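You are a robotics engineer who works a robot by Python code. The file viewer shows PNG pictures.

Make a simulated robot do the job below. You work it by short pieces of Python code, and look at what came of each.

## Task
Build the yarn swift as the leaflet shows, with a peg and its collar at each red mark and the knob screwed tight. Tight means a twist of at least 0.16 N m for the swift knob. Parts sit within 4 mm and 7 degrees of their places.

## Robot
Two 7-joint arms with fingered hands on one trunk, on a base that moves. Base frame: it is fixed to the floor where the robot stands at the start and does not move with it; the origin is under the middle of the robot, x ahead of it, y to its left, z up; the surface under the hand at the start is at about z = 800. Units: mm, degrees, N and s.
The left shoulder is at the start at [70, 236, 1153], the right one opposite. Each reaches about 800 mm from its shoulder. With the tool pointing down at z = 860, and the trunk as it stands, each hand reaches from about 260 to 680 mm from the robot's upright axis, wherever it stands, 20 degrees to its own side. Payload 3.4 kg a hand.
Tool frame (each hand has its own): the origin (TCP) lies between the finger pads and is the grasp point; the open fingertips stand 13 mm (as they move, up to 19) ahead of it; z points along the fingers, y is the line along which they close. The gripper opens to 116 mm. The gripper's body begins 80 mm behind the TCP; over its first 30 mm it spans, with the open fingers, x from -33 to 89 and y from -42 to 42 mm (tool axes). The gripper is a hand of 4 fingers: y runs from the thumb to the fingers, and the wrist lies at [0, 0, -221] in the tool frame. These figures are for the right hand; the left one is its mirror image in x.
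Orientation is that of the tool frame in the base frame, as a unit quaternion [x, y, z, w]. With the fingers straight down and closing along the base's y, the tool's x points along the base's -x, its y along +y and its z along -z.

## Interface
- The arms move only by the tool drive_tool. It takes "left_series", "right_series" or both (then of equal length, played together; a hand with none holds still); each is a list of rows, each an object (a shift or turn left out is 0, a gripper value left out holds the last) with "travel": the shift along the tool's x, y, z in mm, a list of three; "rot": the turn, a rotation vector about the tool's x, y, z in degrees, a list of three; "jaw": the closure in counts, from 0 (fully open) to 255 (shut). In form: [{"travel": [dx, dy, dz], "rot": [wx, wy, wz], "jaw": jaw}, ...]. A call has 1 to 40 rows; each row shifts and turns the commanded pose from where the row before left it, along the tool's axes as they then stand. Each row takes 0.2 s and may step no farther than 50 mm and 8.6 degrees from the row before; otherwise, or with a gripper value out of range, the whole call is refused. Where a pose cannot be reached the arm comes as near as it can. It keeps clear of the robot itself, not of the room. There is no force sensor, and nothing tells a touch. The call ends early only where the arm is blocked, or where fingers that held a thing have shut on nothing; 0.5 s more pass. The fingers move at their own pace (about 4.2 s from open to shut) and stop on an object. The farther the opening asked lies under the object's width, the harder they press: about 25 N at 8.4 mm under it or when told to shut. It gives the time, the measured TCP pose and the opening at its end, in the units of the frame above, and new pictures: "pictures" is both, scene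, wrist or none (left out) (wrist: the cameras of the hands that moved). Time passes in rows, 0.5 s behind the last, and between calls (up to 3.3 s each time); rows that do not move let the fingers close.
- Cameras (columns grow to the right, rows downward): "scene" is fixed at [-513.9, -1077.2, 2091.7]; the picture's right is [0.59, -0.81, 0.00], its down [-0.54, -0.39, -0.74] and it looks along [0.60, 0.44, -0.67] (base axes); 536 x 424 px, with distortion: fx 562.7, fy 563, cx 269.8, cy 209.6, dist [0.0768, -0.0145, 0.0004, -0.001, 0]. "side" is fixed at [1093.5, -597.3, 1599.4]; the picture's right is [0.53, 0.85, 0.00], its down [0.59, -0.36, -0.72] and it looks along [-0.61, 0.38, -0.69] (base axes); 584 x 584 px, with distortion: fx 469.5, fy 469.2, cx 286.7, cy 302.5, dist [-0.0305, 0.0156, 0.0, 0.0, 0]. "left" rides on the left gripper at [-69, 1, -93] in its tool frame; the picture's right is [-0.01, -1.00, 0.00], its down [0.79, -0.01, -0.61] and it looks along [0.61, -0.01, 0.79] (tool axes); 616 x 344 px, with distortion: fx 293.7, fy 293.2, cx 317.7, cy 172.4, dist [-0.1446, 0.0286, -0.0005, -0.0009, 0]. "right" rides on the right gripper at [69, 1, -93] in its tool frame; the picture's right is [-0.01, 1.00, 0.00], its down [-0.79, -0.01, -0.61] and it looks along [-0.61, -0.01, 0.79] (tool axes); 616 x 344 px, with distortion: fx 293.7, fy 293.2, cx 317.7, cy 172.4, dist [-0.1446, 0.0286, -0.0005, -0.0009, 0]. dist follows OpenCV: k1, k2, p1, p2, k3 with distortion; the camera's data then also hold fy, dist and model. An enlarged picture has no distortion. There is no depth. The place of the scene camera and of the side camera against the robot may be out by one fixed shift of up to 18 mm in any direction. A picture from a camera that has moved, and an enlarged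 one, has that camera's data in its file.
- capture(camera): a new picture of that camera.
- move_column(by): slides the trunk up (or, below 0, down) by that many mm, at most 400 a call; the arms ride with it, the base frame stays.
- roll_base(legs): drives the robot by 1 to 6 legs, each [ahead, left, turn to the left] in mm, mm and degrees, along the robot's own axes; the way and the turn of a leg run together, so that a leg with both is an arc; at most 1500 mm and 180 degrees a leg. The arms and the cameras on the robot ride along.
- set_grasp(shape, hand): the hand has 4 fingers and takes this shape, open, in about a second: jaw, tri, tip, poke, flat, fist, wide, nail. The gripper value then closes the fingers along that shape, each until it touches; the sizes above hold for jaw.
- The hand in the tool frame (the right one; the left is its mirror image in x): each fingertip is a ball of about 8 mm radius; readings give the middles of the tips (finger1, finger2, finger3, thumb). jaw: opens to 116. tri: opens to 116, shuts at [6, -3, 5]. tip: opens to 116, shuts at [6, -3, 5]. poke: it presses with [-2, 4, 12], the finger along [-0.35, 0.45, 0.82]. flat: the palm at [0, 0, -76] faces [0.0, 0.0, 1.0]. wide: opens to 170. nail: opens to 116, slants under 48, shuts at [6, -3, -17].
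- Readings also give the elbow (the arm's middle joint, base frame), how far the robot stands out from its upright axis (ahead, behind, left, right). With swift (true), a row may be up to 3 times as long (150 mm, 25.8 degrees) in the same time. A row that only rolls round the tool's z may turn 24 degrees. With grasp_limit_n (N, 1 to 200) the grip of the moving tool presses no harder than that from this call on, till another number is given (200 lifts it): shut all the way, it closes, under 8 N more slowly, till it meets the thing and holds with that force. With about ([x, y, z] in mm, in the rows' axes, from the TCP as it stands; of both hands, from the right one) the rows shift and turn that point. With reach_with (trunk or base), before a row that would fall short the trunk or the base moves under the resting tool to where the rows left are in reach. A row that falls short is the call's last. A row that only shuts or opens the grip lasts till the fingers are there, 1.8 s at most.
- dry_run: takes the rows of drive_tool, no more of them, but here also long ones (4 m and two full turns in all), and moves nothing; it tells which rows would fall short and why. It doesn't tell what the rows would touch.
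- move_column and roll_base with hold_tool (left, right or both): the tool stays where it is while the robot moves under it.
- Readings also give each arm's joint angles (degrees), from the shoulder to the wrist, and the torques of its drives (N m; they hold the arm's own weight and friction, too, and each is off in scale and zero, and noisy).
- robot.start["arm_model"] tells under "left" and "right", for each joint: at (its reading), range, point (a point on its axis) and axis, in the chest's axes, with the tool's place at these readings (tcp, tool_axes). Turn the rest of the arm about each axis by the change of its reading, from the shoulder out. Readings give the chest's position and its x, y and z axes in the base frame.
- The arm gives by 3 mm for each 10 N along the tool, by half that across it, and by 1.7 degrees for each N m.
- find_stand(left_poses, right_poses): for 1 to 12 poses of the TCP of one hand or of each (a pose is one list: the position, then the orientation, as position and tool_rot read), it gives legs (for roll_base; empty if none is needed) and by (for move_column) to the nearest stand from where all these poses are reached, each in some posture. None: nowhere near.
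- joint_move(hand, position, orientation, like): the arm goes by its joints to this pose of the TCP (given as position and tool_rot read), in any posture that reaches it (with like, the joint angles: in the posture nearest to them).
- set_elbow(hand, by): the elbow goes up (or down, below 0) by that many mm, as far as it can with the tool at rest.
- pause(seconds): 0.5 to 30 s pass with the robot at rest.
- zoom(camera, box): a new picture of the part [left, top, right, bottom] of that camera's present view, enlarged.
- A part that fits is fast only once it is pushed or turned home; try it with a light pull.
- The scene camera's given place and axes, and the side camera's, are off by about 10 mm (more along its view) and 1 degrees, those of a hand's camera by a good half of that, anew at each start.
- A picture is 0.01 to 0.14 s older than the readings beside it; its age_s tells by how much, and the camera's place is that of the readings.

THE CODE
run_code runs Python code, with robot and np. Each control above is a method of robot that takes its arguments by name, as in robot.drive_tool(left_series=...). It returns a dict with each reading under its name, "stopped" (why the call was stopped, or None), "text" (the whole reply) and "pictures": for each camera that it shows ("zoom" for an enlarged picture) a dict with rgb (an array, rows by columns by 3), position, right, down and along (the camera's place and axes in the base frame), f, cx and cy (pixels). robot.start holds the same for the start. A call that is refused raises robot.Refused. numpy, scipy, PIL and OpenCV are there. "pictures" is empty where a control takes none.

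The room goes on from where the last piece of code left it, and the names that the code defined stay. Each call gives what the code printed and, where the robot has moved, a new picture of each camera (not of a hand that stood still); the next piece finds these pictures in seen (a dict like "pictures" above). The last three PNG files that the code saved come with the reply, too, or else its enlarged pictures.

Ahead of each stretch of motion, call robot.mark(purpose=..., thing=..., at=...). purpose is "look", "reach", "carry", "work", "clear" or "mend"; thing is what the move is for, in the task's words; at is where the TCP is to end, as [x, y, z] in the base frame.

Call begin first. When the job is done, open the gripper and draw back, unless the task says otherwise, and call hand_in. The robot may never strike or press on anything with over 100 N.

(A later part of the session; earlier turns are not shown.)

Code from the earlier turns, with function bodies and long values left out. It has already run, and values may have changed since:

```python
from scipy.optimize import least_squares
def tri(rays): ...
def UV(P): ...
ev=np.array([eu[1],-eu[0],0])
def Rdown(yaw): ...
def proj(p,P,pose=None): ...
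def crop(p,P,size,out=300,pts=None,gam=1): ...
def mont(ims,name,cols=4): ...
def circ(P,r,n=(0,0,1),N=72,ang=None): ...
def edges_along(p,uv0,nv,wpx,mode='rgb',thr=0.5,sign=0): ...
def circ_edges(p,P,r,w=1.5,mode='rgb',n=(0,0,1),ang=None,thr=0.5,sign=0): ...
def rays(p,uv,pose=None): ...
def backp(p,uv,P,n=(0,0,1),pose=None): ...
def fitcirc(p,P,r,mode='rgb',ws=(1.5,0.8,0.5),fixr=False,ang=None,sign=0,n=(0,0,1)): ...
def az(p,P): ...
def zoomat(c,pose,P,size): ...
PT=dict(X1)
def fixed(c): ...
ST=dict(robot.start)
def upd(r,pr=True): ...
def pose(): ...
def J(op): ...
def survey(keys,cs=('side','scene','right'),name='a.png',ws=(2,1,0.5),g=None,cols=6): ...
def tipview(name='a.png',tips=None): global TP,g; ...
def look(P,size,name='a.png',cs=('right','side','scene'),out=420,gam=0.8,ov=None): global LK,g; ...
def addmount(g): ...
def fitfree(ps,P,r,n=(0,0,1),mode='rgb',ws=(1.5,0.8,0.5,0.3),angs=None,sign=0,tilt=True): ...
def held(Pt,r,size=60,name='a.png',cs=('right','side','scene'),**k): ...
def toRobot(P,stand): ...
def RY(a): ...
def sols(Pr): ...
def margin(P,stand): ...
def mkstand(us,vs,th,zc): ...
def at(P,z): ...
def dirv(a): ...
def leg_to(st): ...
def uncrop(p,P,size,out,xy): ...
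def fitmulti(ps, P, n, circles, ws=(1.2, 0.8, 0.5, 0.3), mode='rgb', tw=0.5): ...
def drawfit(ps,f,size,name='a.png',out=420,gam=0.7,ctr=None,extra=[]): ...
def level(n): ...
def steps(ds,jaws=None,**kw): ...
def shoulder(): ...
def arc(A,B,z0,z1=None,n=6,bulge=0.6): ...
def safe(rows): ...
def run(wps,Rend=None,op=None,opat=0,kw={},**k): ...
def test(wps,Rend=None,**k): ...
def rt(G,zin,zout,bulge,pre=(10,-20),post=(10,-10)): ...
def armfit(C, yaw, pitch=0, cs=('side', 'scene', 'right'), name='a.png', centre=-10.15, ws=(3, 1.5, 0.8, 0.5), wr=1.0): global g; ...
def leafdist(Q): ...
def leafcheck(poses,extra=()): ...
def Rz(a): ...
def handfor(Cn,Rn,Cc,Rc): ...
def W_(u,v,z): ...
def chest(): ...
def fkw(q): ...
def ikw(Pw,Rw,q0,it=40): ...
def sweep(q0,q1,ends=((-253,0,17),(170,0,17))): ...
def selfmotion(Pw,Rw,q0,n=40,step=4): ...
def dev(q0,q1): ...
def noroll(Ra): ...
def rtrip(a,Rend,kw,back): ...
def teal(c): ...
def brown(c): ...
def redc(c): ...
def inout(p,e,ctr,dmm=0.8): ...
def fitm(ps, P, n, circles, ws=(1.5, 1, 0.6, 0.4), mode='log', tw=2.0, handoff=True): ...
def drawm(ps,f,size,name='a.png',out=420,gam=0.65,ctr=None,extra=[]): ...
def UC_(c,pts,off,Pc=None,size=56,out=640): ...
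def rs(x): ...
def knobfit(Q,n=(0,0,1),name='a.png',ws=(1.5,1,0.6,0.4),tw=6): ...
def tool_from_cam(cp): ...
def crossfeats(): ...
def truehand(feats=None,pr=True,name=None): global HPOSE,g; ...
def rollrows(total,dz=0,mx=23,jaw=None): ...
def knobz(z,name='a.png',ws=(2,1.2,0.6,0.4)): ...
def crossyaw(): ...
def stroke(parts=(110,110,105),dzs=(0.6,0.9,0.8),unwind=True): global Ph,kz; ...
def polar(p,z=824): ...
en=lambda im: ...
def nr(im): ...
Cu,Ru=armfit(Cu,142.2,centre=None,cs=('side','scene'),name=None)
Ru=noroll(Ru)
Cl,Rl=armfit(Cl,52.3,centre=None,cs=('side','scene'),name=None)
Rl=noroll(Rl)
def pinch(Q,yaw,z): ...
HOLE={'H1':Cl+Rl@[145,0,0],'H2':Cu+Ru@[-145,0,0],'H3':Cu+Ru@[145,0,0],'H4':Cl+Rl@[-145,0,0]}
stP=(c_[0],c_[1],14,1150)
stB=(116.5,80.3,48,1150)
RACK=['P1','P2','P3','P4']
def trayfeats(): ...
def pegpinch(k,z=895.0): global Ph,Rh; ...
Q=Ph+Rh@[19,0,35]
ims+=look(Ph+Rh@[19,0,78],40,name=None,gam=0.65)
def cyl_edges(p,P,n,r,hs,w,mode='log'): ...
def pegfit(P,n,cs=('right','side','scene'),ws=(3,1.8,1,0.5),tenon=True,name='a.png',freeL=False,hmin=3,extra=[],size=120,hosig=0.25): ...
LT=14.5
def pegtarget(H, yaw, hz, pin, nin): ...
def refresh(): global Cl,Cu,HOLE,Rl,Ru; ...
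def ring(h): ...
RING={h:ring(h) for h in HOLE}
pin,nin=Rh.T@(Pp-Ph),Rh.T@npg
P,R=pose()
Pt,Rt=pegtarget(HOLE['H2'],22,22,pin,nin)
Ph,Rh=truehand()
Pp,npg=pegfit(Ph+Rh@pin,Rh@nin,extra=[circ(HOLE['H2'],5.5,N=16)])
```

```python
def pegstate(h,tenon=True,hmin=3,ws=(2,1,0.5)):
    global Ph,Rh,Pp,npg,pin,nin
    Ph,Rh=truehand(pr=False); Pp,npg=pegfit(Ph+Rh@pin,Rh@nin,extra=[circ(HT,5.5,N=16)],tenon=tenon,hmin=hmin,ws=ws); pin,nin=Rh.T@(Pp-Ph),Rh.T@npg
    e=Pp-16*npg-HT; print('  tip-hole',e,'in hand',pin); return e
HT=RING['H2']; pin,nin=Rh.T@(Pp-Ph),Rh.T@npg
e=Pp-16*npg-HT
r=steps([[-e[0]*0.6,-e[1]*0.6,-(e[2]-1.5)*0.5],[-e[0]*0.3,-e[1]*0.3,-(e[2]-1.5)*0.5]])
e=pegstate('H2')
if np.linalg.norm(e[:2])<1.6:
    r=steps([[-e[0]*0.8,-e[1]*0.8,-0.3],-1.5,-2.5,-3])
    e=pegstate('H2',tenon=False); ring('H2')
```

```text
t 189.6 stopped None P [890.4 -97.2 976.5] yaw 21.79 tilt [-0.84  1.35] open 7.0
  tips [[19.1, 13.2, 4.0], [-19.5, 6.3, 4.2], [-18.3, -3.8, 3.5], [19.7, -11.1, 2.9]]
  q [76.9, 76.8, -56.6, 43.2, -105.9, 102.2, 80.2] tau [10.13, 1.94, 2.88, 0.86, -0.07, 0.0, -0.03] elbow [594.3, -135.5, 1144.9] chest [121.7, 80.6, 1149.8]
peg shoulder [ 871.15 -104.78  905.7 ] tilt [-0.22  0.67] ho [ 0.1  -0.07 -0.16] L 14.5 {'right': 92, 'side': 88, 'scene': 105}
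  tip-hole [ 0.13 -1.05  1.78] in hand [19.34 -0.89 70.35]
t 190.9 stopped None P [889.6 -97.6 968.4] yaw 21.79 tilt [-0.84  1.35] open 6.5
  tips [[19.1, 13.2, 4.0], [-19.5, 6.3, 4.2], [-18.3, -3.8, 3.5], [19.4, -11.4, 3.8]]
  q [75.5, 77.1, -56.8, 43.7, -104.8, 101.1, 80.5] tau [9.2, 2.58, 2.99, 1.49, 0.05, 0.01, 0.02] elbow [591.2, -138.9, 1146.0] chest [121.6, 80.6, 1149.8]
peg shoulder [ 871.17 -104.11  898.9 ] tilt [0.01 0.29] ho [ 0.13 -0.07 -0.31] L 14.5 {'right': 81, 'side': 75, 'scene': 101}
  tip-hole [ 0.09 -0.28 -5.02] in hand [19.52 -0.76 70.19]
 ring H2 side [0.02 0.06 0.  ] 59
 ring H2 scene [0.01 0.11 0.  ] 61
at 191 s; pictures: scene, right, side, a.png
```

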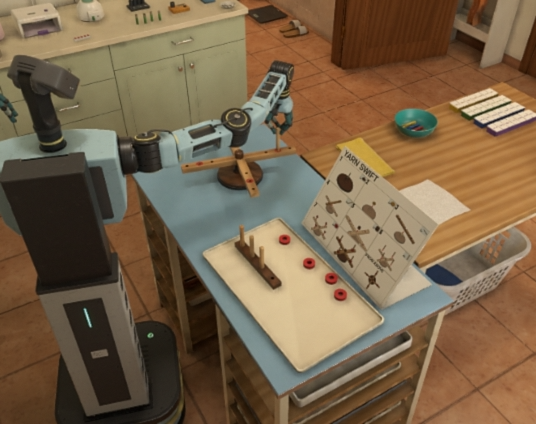

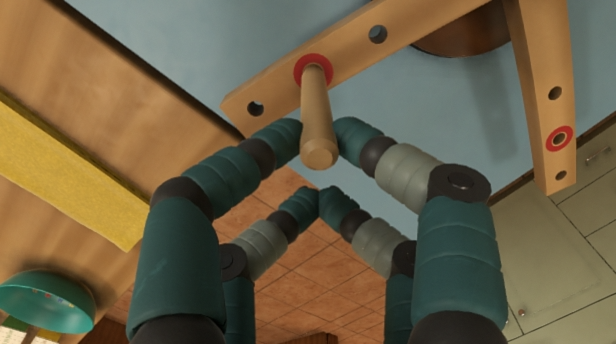

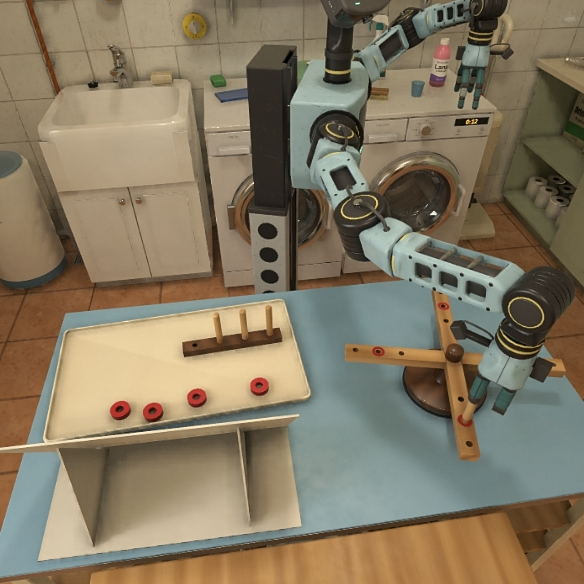

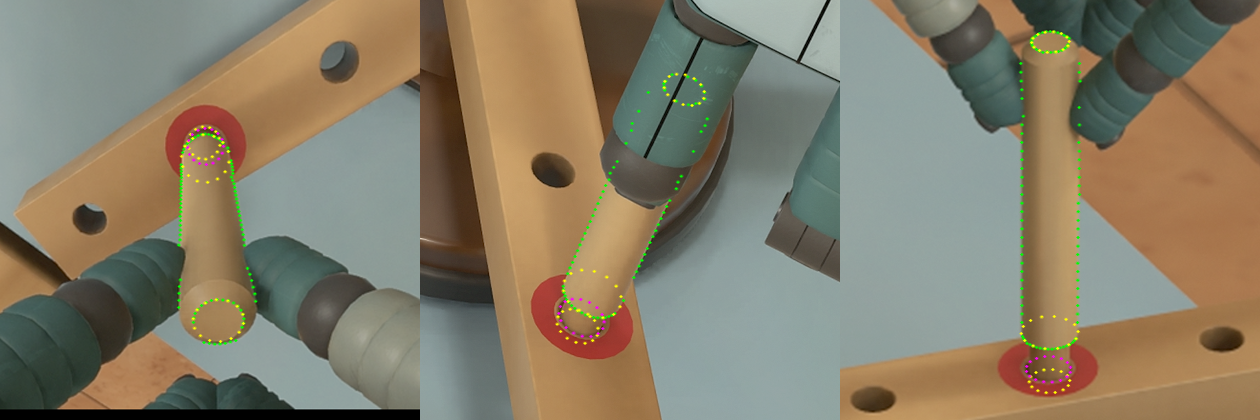

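```python
robot.mark(purpose='work',thing='peg',at=[889,-97,957])
r=steps([-2,-3,-3,-2.5,-1.5,-1,-0.5])
e=pegstate('H2',tenon=False,ws=(3,2,1,0.5)); q_=ring('H2'); print('shoulder gap',Pp[2]-q_[2],q_-HT)
```

```text
t 192.4 stopped None P [889.5 -97.  955.2] yaw 21.79 tilt [-0.84  1.35] open 6.5
  tips [[19.1, 13.2, 4.0], [-19.5, 6.3, 4.2], [-18.3, -3.8, 3.5], [19.4, -11.4, 3.8]]
  q [72.8, 77.8, -57.1, 44.6, -102.7, 99.0, 81.1] tau [9.07, 3.01, 2.93, 1.05, 0.1, 0.03, -0.03] elbow [590.6, -138.1, 1139.8] chest [121.7, 80.7, 1149.8]
peg shoulder [ 871.24 -103.99  886.16] tilt [-0.51  0.26] ho [-0.48  0.13  1.86] L 14.5 {'right': 83, 'side': 63, 'scene': 80}
  tip-hole [  0.3   -0.15 -17.76] in hand [19.18 -1.2  70.58]
 ring H2 side [ 1.28 -1.62  0.  ] 58
 ring H2 scene [-2.15 -1.65  0.  ] 57
shoulder gap 0.5513582753976607 [ 0.5   0.03 -2.31]
at 192 s; pictures: scene, right, side, a.png
```

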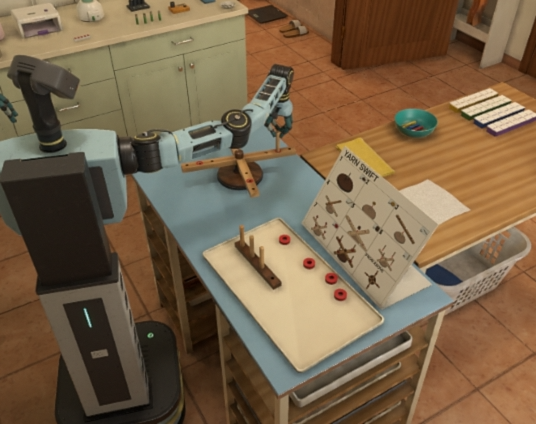

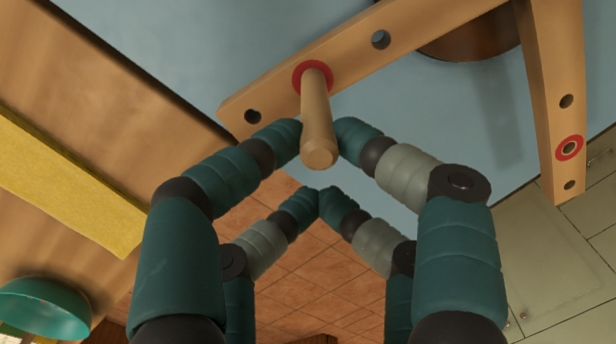

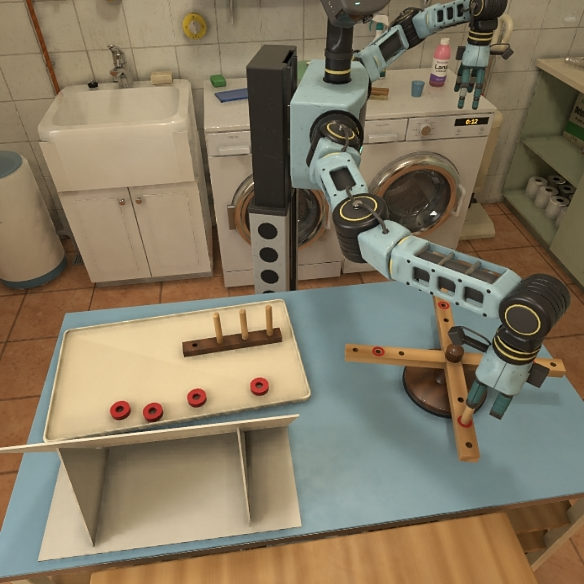

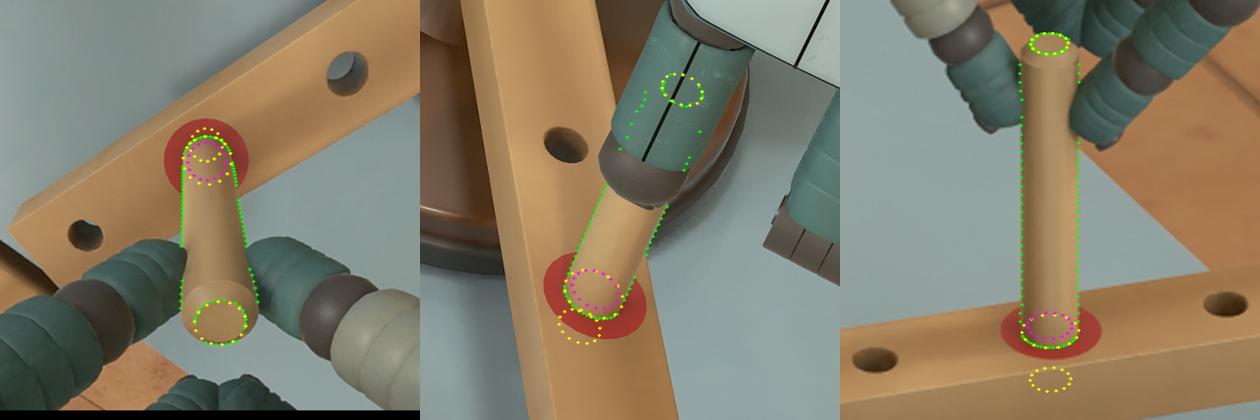

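```python
def ring(h,Q=None,pr=True):
    Q=(HOLE[h] if Q is None else Q)+[0,0,0.45];rr=[]
    for c in ('side','scene'):
        p=zoomat(c,fixed(c),Q,45);f=fitcirc(p,Q,12.35,'red',sign=-1,ws=(3,1.5,0.6))
        if f and f['n']>=34: rr.append(rays(p,proj(p,f['P'])))
        if pr and f: print(' ring',h,c,f['P']-Q,f['n'])
    return tri(rr)-[0,0,0.45] if len(rr)==2 else None
def seated(h):
    global Pp,npg
    P,R=pose(); Pp,npg=pegfit(P+R@pin,R@nin,cs=('side','scene'),tenon=False,ws=(2.5,1.5,1,0.5)); q_=ring(h,at(HT,min(Pp[2],HT[2]+2)),False)
    if q_ is None: q_=ring(h,HT,False)
    if q_ is not None: print('  shoulder gap %.2f'%(Pp[2]-q_[2]),'arm dz %.2f'%(q_[2]-HT[2]),'in hand',R.T@(Pp-P))
    return q_
r=steps([-1.5,-1.5,-1.5,-1])
q_=seated('H2')
```

```text
t 193.4 stopped None P [887.6 -96.1 953.6] yaw 21.79 tilt [-0.82  1.24] open 6.8
  tips [[19.1, 13.2, 4.0], [-19.5, 6.3, 4.2], [-18.3, -3.8, 3.5], [19.3, -10.8, 3.2]]
  q [72.5, 77.5, -57.1, 44.1, -102.6, 98.7, 80.9] tau [5.37, 2.13, 1.7, 0.66, 0.18, 0.08, 0.04] elbow [590.7, -142.1, 1139.9] chest [118.7, 80.6, 1148.0]
peg shoulder [ 871.08 -103.85  884.4 ] tilt [-0.91  0.57] ho [0. 0. 0.] L 14.5 {'side': 65, 'scene': 87}
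  shoulder gap 0.30 arm dz -3.82 in hand [17.86 -2.83 69.25]
at 193 s; pictures: scene, side, a.png
```

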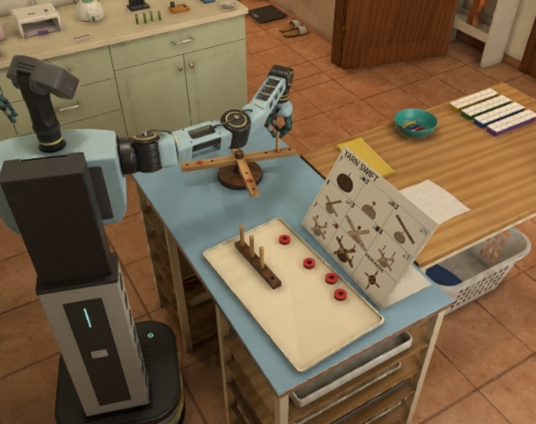

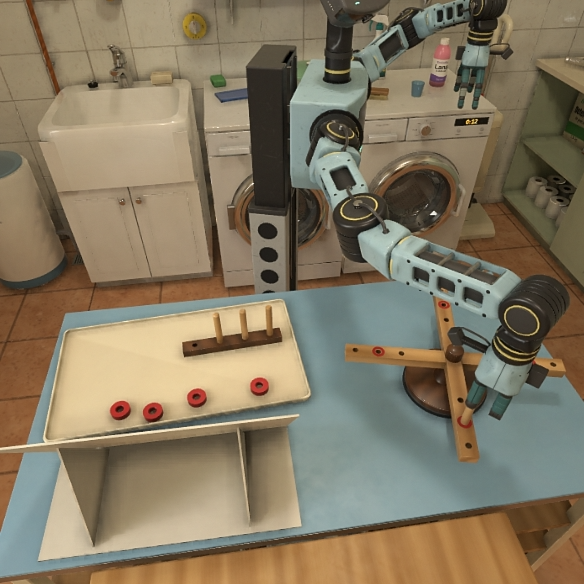

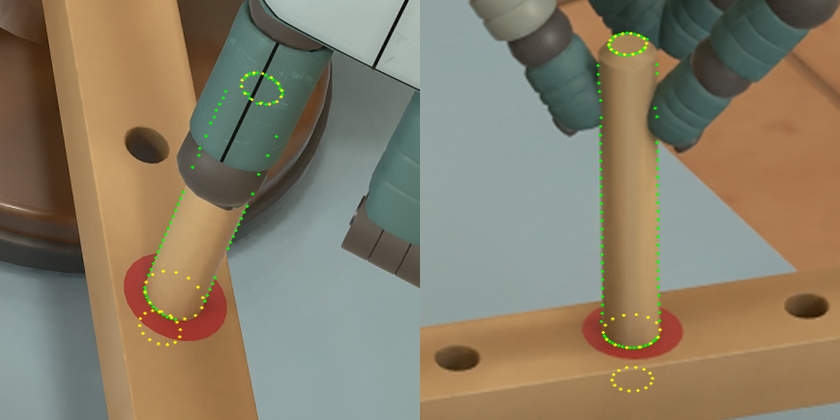

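```python
r=steps([2,3,3,2,1])
P,R=pose(); Pp,npg=pegfit(P+R@pin,R@nin,cs=('side','scene'),tenon=False,ws=(2.5,1.5,1,0.5)); q_=ring('H2',HT+[0,0,1]); print(Pp-HT,q_-HT if q_ is not None else None)
```

```text
t 194.8 stopped None P [889.2 -95.9 959.3] yaw 21.79 tilt [-0.82  1.24] open 6.9
  tips [[19.1, 13.2, 4.0], [-19.5, 6.3, 4.2], [-18.3, -3.8, 3.5], [18.2, -10.8, 3.9]]
  q [73.7, 77.4, -56.8, 44.1, -103.5, 99.7, 80.8] tau [10.31, 2.29, 3.08, 0.86, -0.08, 0.15, -0.11] elbow [592.8, -140.7, 1140.3] chest [120.1, 80.5, 1149.1]
peg shoulder [ 871.14 -103.64  889.67] tilt [-0.24  0.02] ho [0. 0. 0.] L 14.5 {'side': 65, 'scene': 89}
 ring H2 side [ 0.17 -0.67  0.  ] 59
 ring H2 scene [-1.27 -0.73  0.  ] 59
[0.05 0.28 1.75] [-0.15  0.04  0.03]
at 195 s; pictures: scene, right, side, a.png
```

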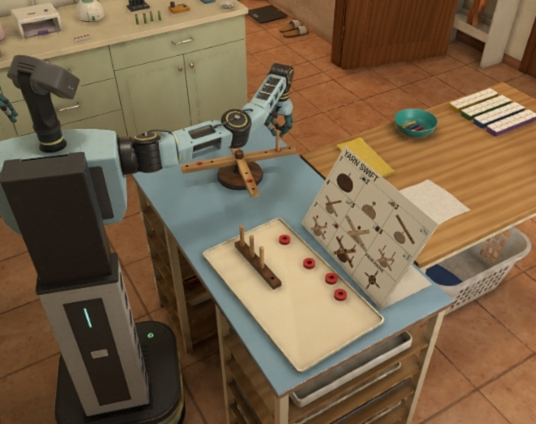

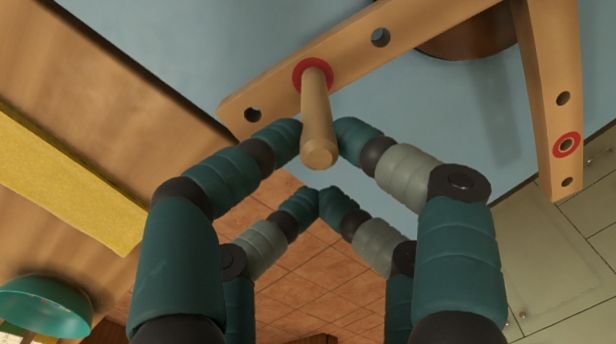

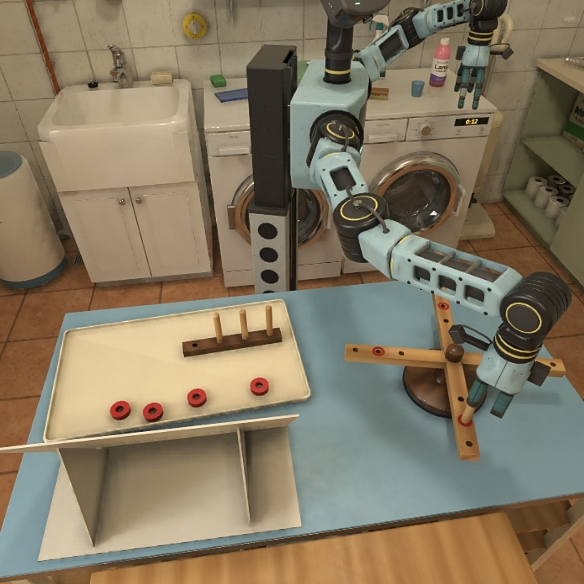

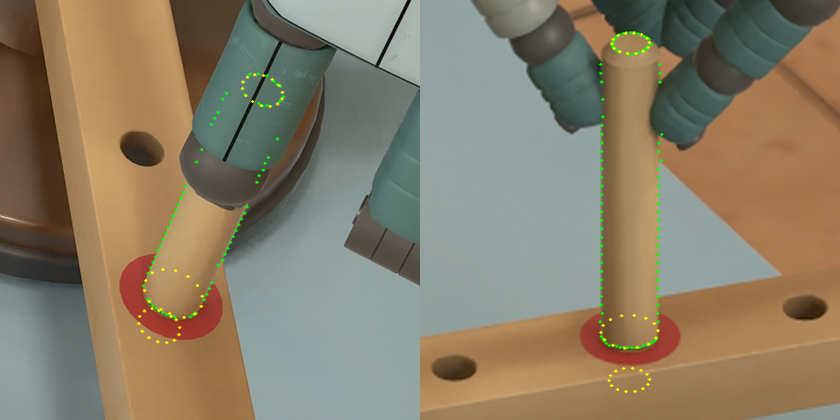

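```python
def rideback(Q,yaw,st):
    # where the hand must be now, to ride to Q when the base goes to st
    x,y,h=ST['robot x, y, heading']; d=Rz(h-st[2])@(np.array(Q)-[st[0],st[1],0]); return d+[x,y,0],yaw+h-st[2]
r=steps([-1.2,-1.2,0,0],[None,None,None,J(24)])
q_=seated('H2'); PEGS={'H2':(Pp.copy(),npg.copy())}
robot.mark(purpose='reach',thing='peg',at=[float(v) for v in pinch(PT['P3'],-24,895)])
Q,yw=rideback(pinch(PT['P3'],-24,942),-24,stP); P,R=pose(); print(UV(Q),yw)
r=run([at(P,1003),at(P+(Q-P)*0.35,1000),Q],Rdown(yw),blend=14,v=34,rspan=(0.25,1))
r=upd(robot.roll_base(legs=[leg_to(stP)])); print(ST['robot x, y, heading'],pose()[0]-pinch(PT['P3'],-24,942))
o=survey(RACK,cs=('side','scene'),ws=(1,0.6,0.4),name=None)
PEGS['H2']=pegfit(*PEGS['H2'],cs=('side','scene'),tenon=False)
refresh()
```

```text
t 196.8 stopped None P [890.  -96.9 957.9] yaw 21.79 tilt [-0.82  1.24] open 24.9
  tips [[18.9, 20.4, 3.9], [-19.2, 19.8, 2.9], [-18.3, -19.0, 5.2], [18.7, -19.5, 5.1]]
  q [73.3, 77.5, -56.9, 44.2, -103.2, 99.4, 80.9] tau [9.86, 2.83, 3.08, 1.06, -0.04, 0.1, -0.02] elbow [592.8, -140.7, 1140.3] chest [120.1, 80.5, 1149.1]
peg shoulder [ 871.27 -103.43  888.37] tilt [-0.27 -0.05] ho [0. 0. 0.] L 14.5 {'side': 64, 'scene': 95}
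  shoulder gap 0.47 arm dz -0.02 in hand [19.45 -0.89 69.63]
[179.71 632.46 942.  ] 10.100000000000001
11 rows ok
t 199.4 stopped None P [649.1 -94.3 944.3] yaw 10.44 tilt [-0.01  0.11] open 23.8
  tips [[19.4, 20.2, 5.1], [-19.2, 19.8, 2.9], [-18.3, -19.0, 5.2], [18.7, -19.5, 5.1]]
  q [74.5, 129.3, -78.5, 125.7, -82.5, 83.7, 124.6] tau [-2.06, 1.86, 4.11, -1.49, 0.03, 0.15, -0.02] elbow [412.6, -287.5, 1195.8] chest [119.1, 80.8, 1149.3]
t 201.8 stopped None P [ 437.8 -371.2  944.7] yaw -23.43 tilt [-0.09  0.14] open 23.8
  tips [[19.4, 20.2, 5.1], [-19.2, 19.8, 2.9], [-18.3, -19.0, 5.2], [18.7, -19.5, 5.1]]
  q [74.4, 129.3, -78.5, 125.7, -82.3, 83.7, 124.5] tau [-1.18, 1.63, 4.03, -1.42, -0.06, 0.1, 0.04] elbow [135.3, -404.1, 1196.9] chest [94.1, 67.5, 1148.0]
[93.5, 67.4, 14.6] [0.9  0.92 2.7 ]
side P1 [-0.18  0.05  0.  ] r 4.49 n 61 
side P2 [-0.14  0.09  0.  ] r 4.49 n 63 
side P3 [-0.14  0.08  0.  ] r 4.48 n 63 
scene P1 [-0.02 -0.03  0.  ] r 5.14 n 31 BAD
scene P2 [0.11 0.08 0.  ] r 4.49 n 60 
scene P3 [0.08 0.1  0.  ] r 4.48 n 59 
peg shoulder [ 871.25 -103.39  888.2 ] tilt [-0.06  0.03] ho [0. 0. 0.] L 14.5 {'side': 96, 'scene': 95}
arm C [756.5  -14.94 887.88] yaw 142.18 pitch -0.02 roll 0.09 n 12 maxres 0.33 handoff [0. 0. 0.]
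arm C [756.83 -15.19 887.91] yaw 52.26 pitch -0.04 roll -0.08 n 10 maxres 0.31 handoff [0. 0. 0.]
at 202 s; pictures: scene, right, left, side, a.png
```

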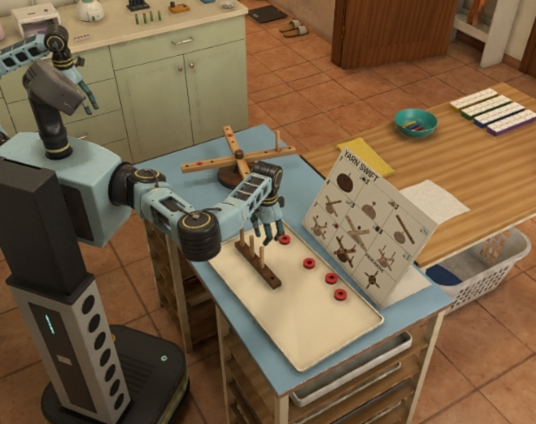

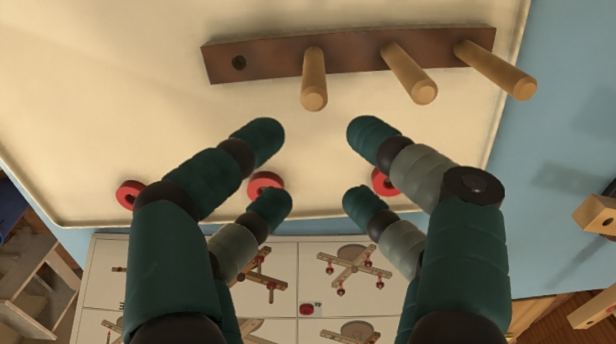

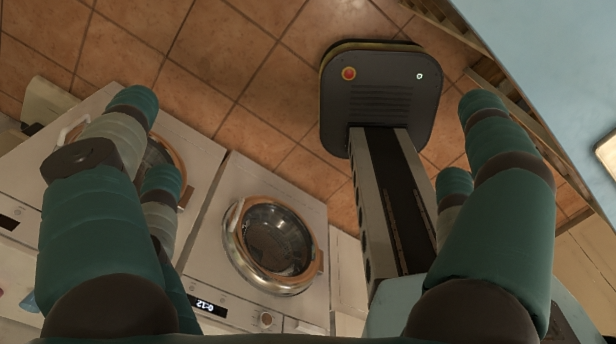

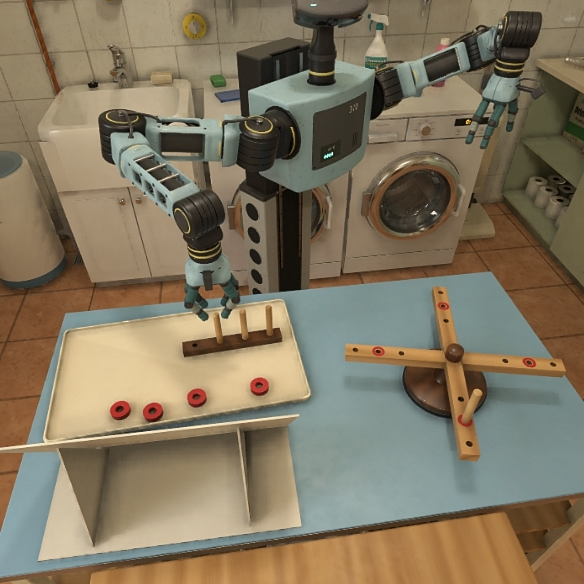

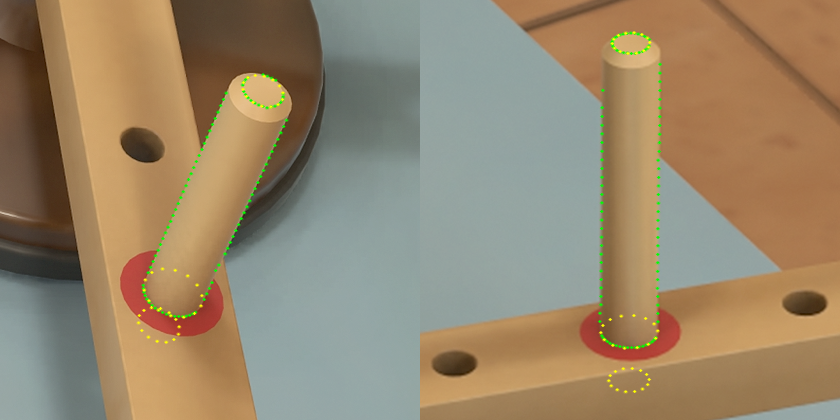

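```python
def pegpick(k,h):
    global Ph,Rh,Pp,npg,pin,nin
    pegpinch(k)
    robot.mark(purpose='carry',thing='peg',at=[float(v) for v in pinch(HOLE[h],22,958)])
    steps([0,0,2,5,8,9,6]); RACK.remove(k)
    Ph,Rh=truehand(trayfeats()); Pp,npg=pegfit(Ph+Rh@[19,0,70.5],[0,0,1]); pin,nin=Rh.T@(Pp-Ph),Rh.T@npg; print(pin,nin)
    return abs(pin[0]-19)<6 and abs(pin[1])<6 and abs(pin[2]-70.5)<3 and abs((pin+66*nin)[0]-19)<2
RING={h:ring(h,pr=False) for h in HOLE}; print(RING)
if pegpick('P3','H1'):
    HT=RING['H1'] if RING['H1'] is not None else HOLE['H1']
    P,R=pose(); r=run([at(P+25*ev,1012)],R,v=28)
    r=upd(robot.roll_base(legs=[leg_to(stB)])); print(ST['robot x, y, heading'],UV(pose()[0]))
    Pt,Rt=pegtarget(HT,22,21,pin,nin)
    r=run([at(Pt,1010),Pt],Rt,v=34,blend=25)
    e=pegstate('H1',ws=(3,2,1,0.5))
```

```text
{'H1': array([845.54,  99.45, 887.97]), 'H2': array([ 871.04, -103.74,  887.9 ]), 'H3': array([641.97,  73.88, 888.01]), 'H4': None}
true hand [ 437.71 -372.04  944.03] -reading [-0.09 -0.84 -0.67] tilt [-0.01  0.16] n 4 cost 0.5
t 203.7 stopped None P [ 437.  -372.6  895.4] yaw -23.43 tilt [-0.09  0.14] open 23.8
  tips [[19.4, 20.2, 5.1], [-19.2, 19.8, 2.9], [-18.3, -19.0, 5.2], [18.7, -19.5, 5.1]]
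  q [71.7, 127.8, -86.5, 125.6, -87.2, 74.5, 125.3] tau [-1.32, 2.49, 3.97, -0.73, -0.01, -0.01, -0.02] elbow [143.3, -403.2, 1195.3] chest [94.3, 67.7, 1148.0]
true hand [ 436.37 -372.23  894.44] -reading [-0.63  0.37 -0.96] tilt [-0.05  0.15] n 4 cost 2.9
peg top in tool [ 18.58   0.55 -12.63]
t 205.3 stopped None P [ 437.  -370.7  893.7] yaw -23.43 tilt [-0.09  0.14] open 4.7
  tips [[18.8, 12.2, 5.1], [-18.6, 6.3, 3.5], [-19.4, -4.2, 4.4], [18.4, -11.2, 3.7]]
  q [71.6, 127.5, -86.4, 125.4, -87.2, 74.5, 125.4] tau [-0.78, 2.41, 4.0, -1.07, -0.03, 0.05, -0.04] elbow [144.0, -405.2, 1195.4] chest [94.4, 67.7, 1148.0]
true hand [ 437.78 -371.84  894.24] -reading [ 0.78 -1.14  0.54] tilt [-0.03  0.12] n 4 cost 2.1
peg top in tool [ 19.71  -0.38 -12.84]
t 207.8 stopped None P [ 437.7 -371.5  925.4] yaw -23.43 tilt [-0.09  0.14] open 4.8
  tips [[18.8, 12.2, 5.1], [-18.6, 6.3, 3.5], [-19.4, -4.2, 4.4], [18.4, -11.2, 3.7]]
  q [73.6, 128.9, -81.8, 125.8, -84.3, 80.2, 124.7] tau [-1.41, 1.59, 4.12, -1.14, -0.04, 0.06, -0.05] elbow [137.4, -402.6, 1197.0] chest [94.3, 67.6, 1148.1]
true hand [ 437.43 -372.37  924.64] -reading [-0.27 -0.87 -0.76] tilt [-0.03  0.11] n 4 cost 0.8
peg shoulder [ 419.45 -366.13  854.25] tilt [1.17 2.07] ho [ 0.19  0.05 -0.2 ] L 14.5 {'right': 92, 'side': 92, 'scene': 112}
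[18.9  -1.53 70.41] [-0.    0.04 -1.  ]
6 rows ok
t 209.5 stopped None P [ 460.6 -382.6 1010.5] yaw -23.43 tilt [-0.09  0.14] open 4.8
  tips [[18.8, 12.2, 5.1], [-18.6, 6.3, 3.5], [-19.4, -4.2, 4.4], [18.4, -11.2, 3.7]]
  q [74.8, 124.1, -66.0, 117.8, -77.1, 95.8, 123.7] tau [-0.83, 1.44, 4.38, -2.07, -0.05, 0.16, 0.05] elbow [156.4, -408.7, 1194.2] chest [94.4, 67.6, 1148.2]
t 211.7 stopped None P [ 670.6  -89.8 1009.6] yaw 10.33 tilt [-0.12  0.1 ] open 4.3
  tips [[18.8, 12.2, 5.1], [-18.6, 6.3, 3.5], [-19.4, -4.2, 4.4], [18.4, -11.2, 3.7]]
  q [74.8, 124.1, -66.0, 117.8, -77.1, 95.8, 123.7] tau [-0.41, 1.41, 4.49, -1.79, -0.07, 0.02, 0.03] elbow [434.0, -279.1, 1195.0] chest [117.4, 81.2, 1148.8]
[119.7, 77.0, 47.6] [ 190.72  649.15 1009.6 ]
11 rows ok
t 214.5 stopped None P [863.9 104.5 979.7] yaw 22.04 tilt [-0.87  2.05] open 4.4
  tips [[18.5, 11.1, 5.0], [-18.6, 6.3, 3.5], [-19.4, -4.2, 4.4], [18.4, -11.2, 3.7]]
  q [79.7, 59.8, -58.4, 52.0, -106.2, 103.6, 104.8] tau [15.17, 1.46, 3.34, 1.67, 0.01, -0.02, 0.03] elbow [610.6, -58.1, 1133.7] chest [119.2, 82.0, 1148.8]
peg shoulder [846.31  98.35 908.24] tilt [ 0.29 -0.3 ] ho [-0.25 -0.11  1.13] L 14.5 {'right': 88, 'side': 84, 'scene': 40}
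  tip-hole [ 0.69 -1.02  4.27] in hand [18.91 -1.16 70.81]
at 215 s; pictures: scene, right, left, side, a.png
```

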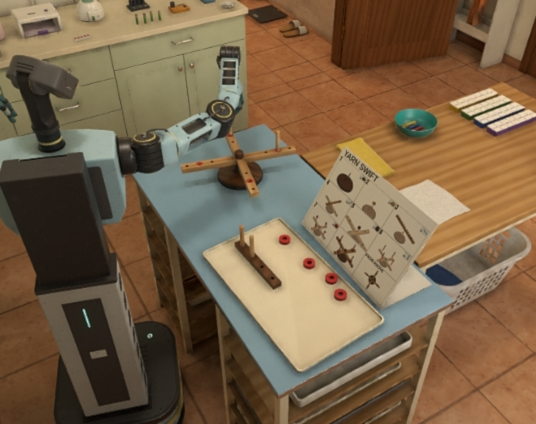

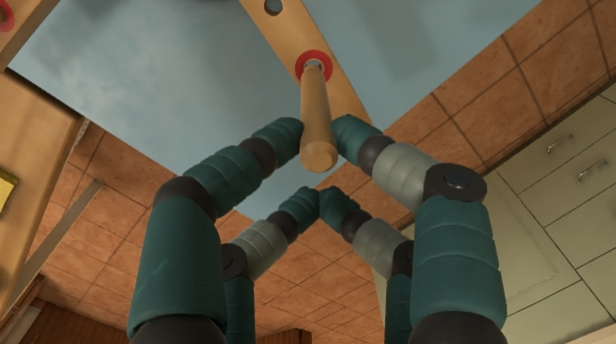

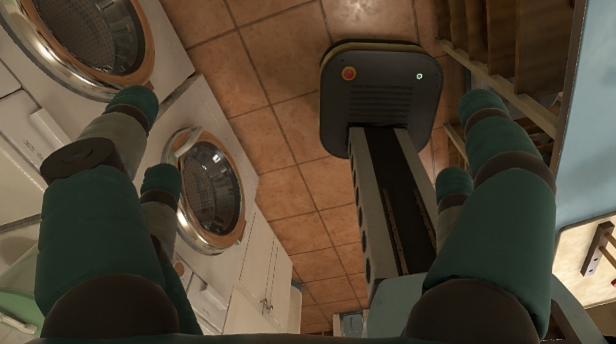

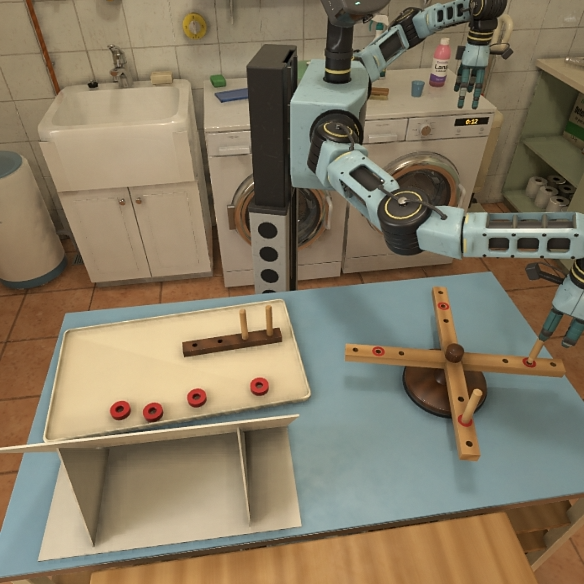

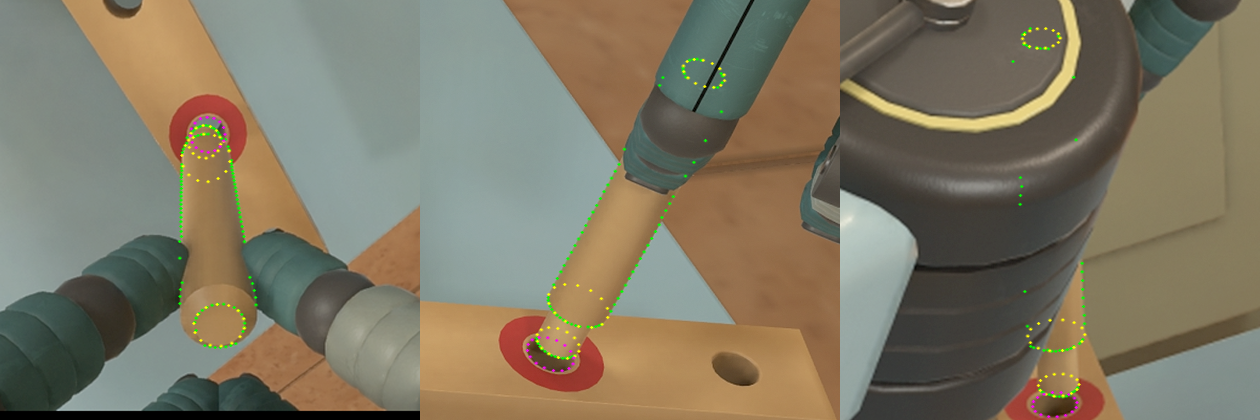

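```python
def peginsert(h,e):
    global Pp,npg
    if np.linalg.norm(e[:2])>1.6:
        steps([[-e[0]*0.6,-e[1]*0.6,-(e[2]-1.8)*0.5],[-e[0]*0.35,-e[1]*0.35,-(e[2]-1.8)*0.5]]); e=pegstate(h)
        if np.linalg.norm(e[:2])>1.8: return False
    steps([[-e[0]*0.9,-e[1]*0.9,-(e[2]-1.2)*0.5],-(e[2]-1.2)*0.5,-1.5,-2.5,-3]); z0=pin[2]
    e=pegstate(h,tenon=False)
    if np.linalg.norm(e[:2])>0.9 or e[2]>-4 or abs(pin[2]-z0)>1.5: return False
    robot.mark(purpose='work',thing='peg',at=[float(v) for v in pose()[0]-[0,0,16+e[2]]])
    d=16+e[2]
    steps([-d*0.2,-d*0.3,-d*0.3,-d*0.2,-2,-2,-1.5]); seated(h); return True
ok=peginsert('H1',e); print(ok)
```

```text
t 215.9 stopped None P [863.5 105.7 970.3] yaw 22.03 tilt [-0.78  2.18] open 4.4
  tips [[18.5, 11.1, 5.0], [-18.6, 6.3, 3.5], [-19.4, -4.2, 4.4], [18.4, -11.2, 3.7]]
  q [78.2, 60.3, -58.3, 53.2, -105.6, 102.5, 105.4] tau [14.93, 1.67, 3.42, 1.58, 0.06, -0.03, 0.05] elbow [611.2, -61.1, 1130.7] chest [119.3, 81.8, 1148.8]
peg shoulder [845.23  99.47 900.08] tilt [ 0.01 -0.44] ho [-0.07 -0.    0.36] L 14.5 {'right': 74, 'side': 60, 'scene': 19}
  tip-hole [-0.31  0.14 -3.89] in hand [19.03 -1.19 69.73]
False
at 216 s; pictures: scene, right, side, a.png
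```

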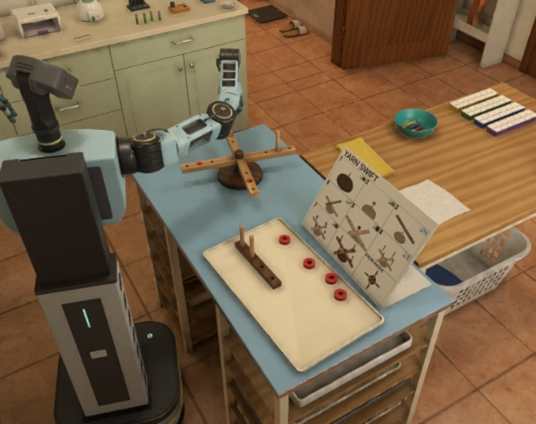

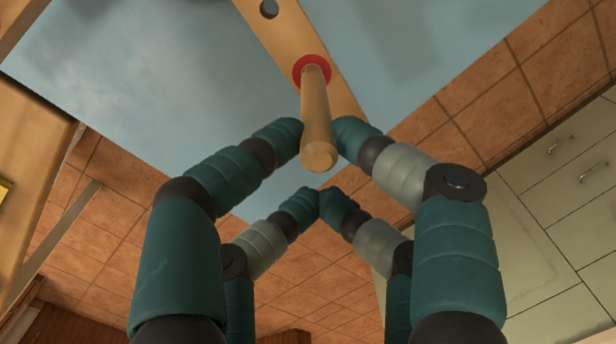

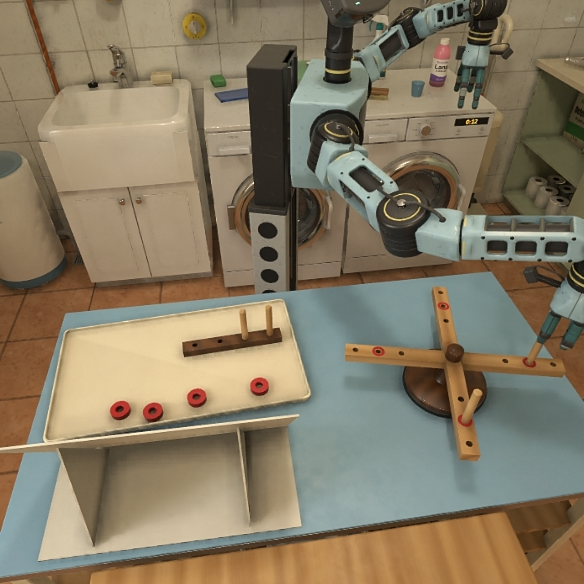

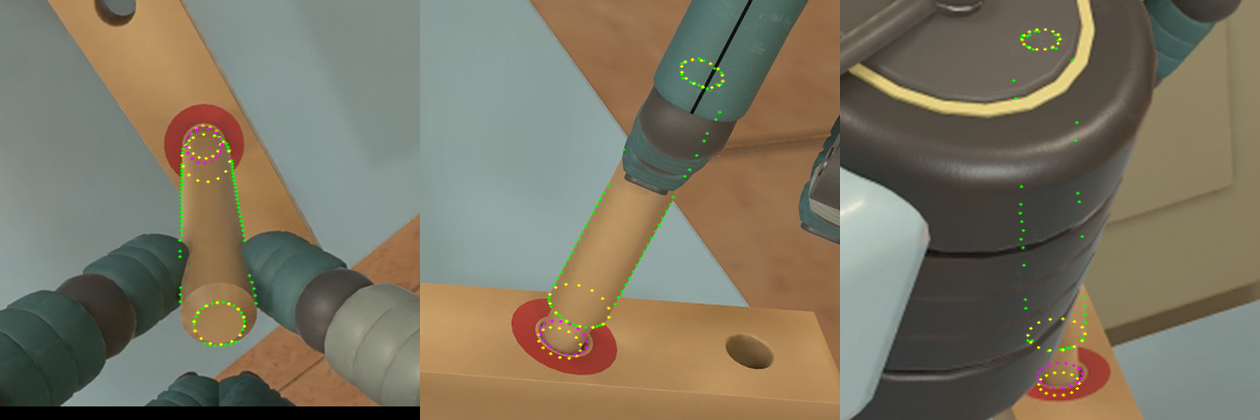

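```python
def pegseat(h,e):
    robot.mark(purpose='work',thing='peg',at=[float(v) for v in pose()[0]-[0,0,16+e[2]]])
    d=16+e[2]
    steps([-d*0.2,-d*0.3,-d*0.3,-d*0.2,-2,-1.5,-1]); q_=seated(h)
    if Pp[2]-HT[2]>0.8: return False
    steps([1.5,2,0],[None,None,J(24)]); PEGS[h]=(HT+[0,0,0.3],np.array([0,0,1.])); return True
if pegseat('H1',e):
    robot.mark(purpose='reach',thing='peg',at=[float(v) for v in pinch(PT['P2'],-24,895)])
    Q,yw=rideback(pinch(PT['P2'],-24,945),-24,stP); P,R=pose(); print(UV(Q),yw)
    r=run([at(P,1003),at(P+(Q-P)*0.3,1000),Q],Rdown(yw),blend=14,v=34,rspan=(0.25,1))
    r=upd(robot.roll_base(legs=[leg_to(stP)])); print(ST['robot x, y, heading'],pose()[0]-pinch(PT['P2'],-24,945))
    o=survey(RACK,cs=('side','scene'),ws=(1,0.6,0.4),name=None)
    PEGS['H1']=pegfit(*PEGS['H1'],cs=('side','scene'),tenon=False)
    refresh(); RING={h:ring(h,pr=False) for h in HOLE}; print(RING)
```

```text
t 217.5 stopped None P [861.8 105.6 951.6] yaw 22.04 tilt [-0.89  2.16] open 4.7
  tips [[18.5, 11.1, 5.0], [-18.6, 6.3, 3.5], [-19.4, -4.2, 4.4], [18.4, -11.2, 3.7]]
  q [75.7, 60.3, -58.5, 53.0, -104.9, 100.1, 105.3] tau [4.72, 0.78, 0.45, -0.62, -0.19, 0.23, -0.1] elbow [608.1, -61.4, 1124.7] chest [116.2, 82.0, 1149.4]
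peg shoulder [845.26 100.81 882.89] tilt [-1.33 -2.05] ho [0. 0. 0.] L 14.5 {'side': 46, 'scene': 50}
  shoulder gap 0.07 arm dz -5.16 in hand [17.11 -1.04 68.73]
t 219.2 stopped None P [863.2 105.2 948.8] yaw 21.90 tilt [-0.75  2.07] open 25.2
  tips [[18.6, 20.5, 4.5], [-18.7, 20.3, 2.7], [-18.2, -20.4, 3.9], [19.0, -20.6, 4.7]]
  q [75.3, 60.7, -58.4, 53.8, -104.8, 99.7, 105.7] tau [15.44, 1.94, 3.34, 1.54, 0.01, 0.08, -0.02] elbow [608.3, -64.5, 1124.8] chest [117.4, 82.5, 1149.3]
[216.36 597.64 945.  ] 9.600000000000001
12 rows ok
t 222.2 stopped None P [633.6 -44.7 943.4] yaw 9.76 tilt [0.21 0.25] open 25.2
  tips [[18.6, 20.5, 4.5], [-18.7, 20.3, 2.7], [-18.2, -20.4, 3.9], [19.0, -20.6, 4.7]]
  q [65.3, 124.8, -71.0, 130.5, -80.7, 79.4, 135.3] tau [-0.36, 2.51, 3.87, -1.33, -0.08, -0.02, 0.02] elbow [437.1, -275.2, 1214.8] chest [116.4, 81.2, 1150.5]
t 224.1 stopped None P [ 450.5 -323.1  944. ] yaw -24.37 tilt [0.36 0.04] open 25.2
  tips [[18.6, 20.5, 4.5], [-18.7, 20.3, 2.7], [-18.2, -20.4, 3.9], [19.0, -20.6, 4.7]]
  q [65.2, 124.8, -71.0, 130.5, -80.7, 79.4, 135.4] tau [-0.31, 2.26, 4.03, -1.35, -0.05, 0.13, 0.03] elbow [155.2, -404.1, 1214.5] chest [93.0, 69.6, 1150.9]
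[90.7, 70.6, 13.8] [-5.64 -3.57 -1.  ]
side P1 [-0.19  0.03  0.  ] r 4.49 n 62 
side P2 [-0.14  0.06  0.  ] r 4.52 n 59 
scene P1 [0.05 0.02 0.  ] r 4.48 n 58 
scene P2 [0.11 0.07 0.  ] r 4.48 n 48 
peg shoulder [845.78  99.54 888.35] tilt [-0.01 -0.08] ho [0. 0. 0.] L 14.5 {'side': 108, 'scene': 101}
arm C [756.41 -15.05 887.89] yaw 142.03 pitch -0.02 roll 0.09 n 12 maxres 0.32 handoff [0. 0. 0.]
arm C [756.95 -15.54 888.3 ] yaw 52.37 pitch -0.20 roll -0.04 n 9 maxres 0.23 handoff [0. 0. 0.]
{'H1': array([845.52,  99.28, 887.99]), 'H2': array([ 870.71, -104.16,  887.91]), 'H3': array([642.11,  74.09, 888.01]), 'H4': None}
at 224 s; pictures: scene, right, left, side, a.png
```

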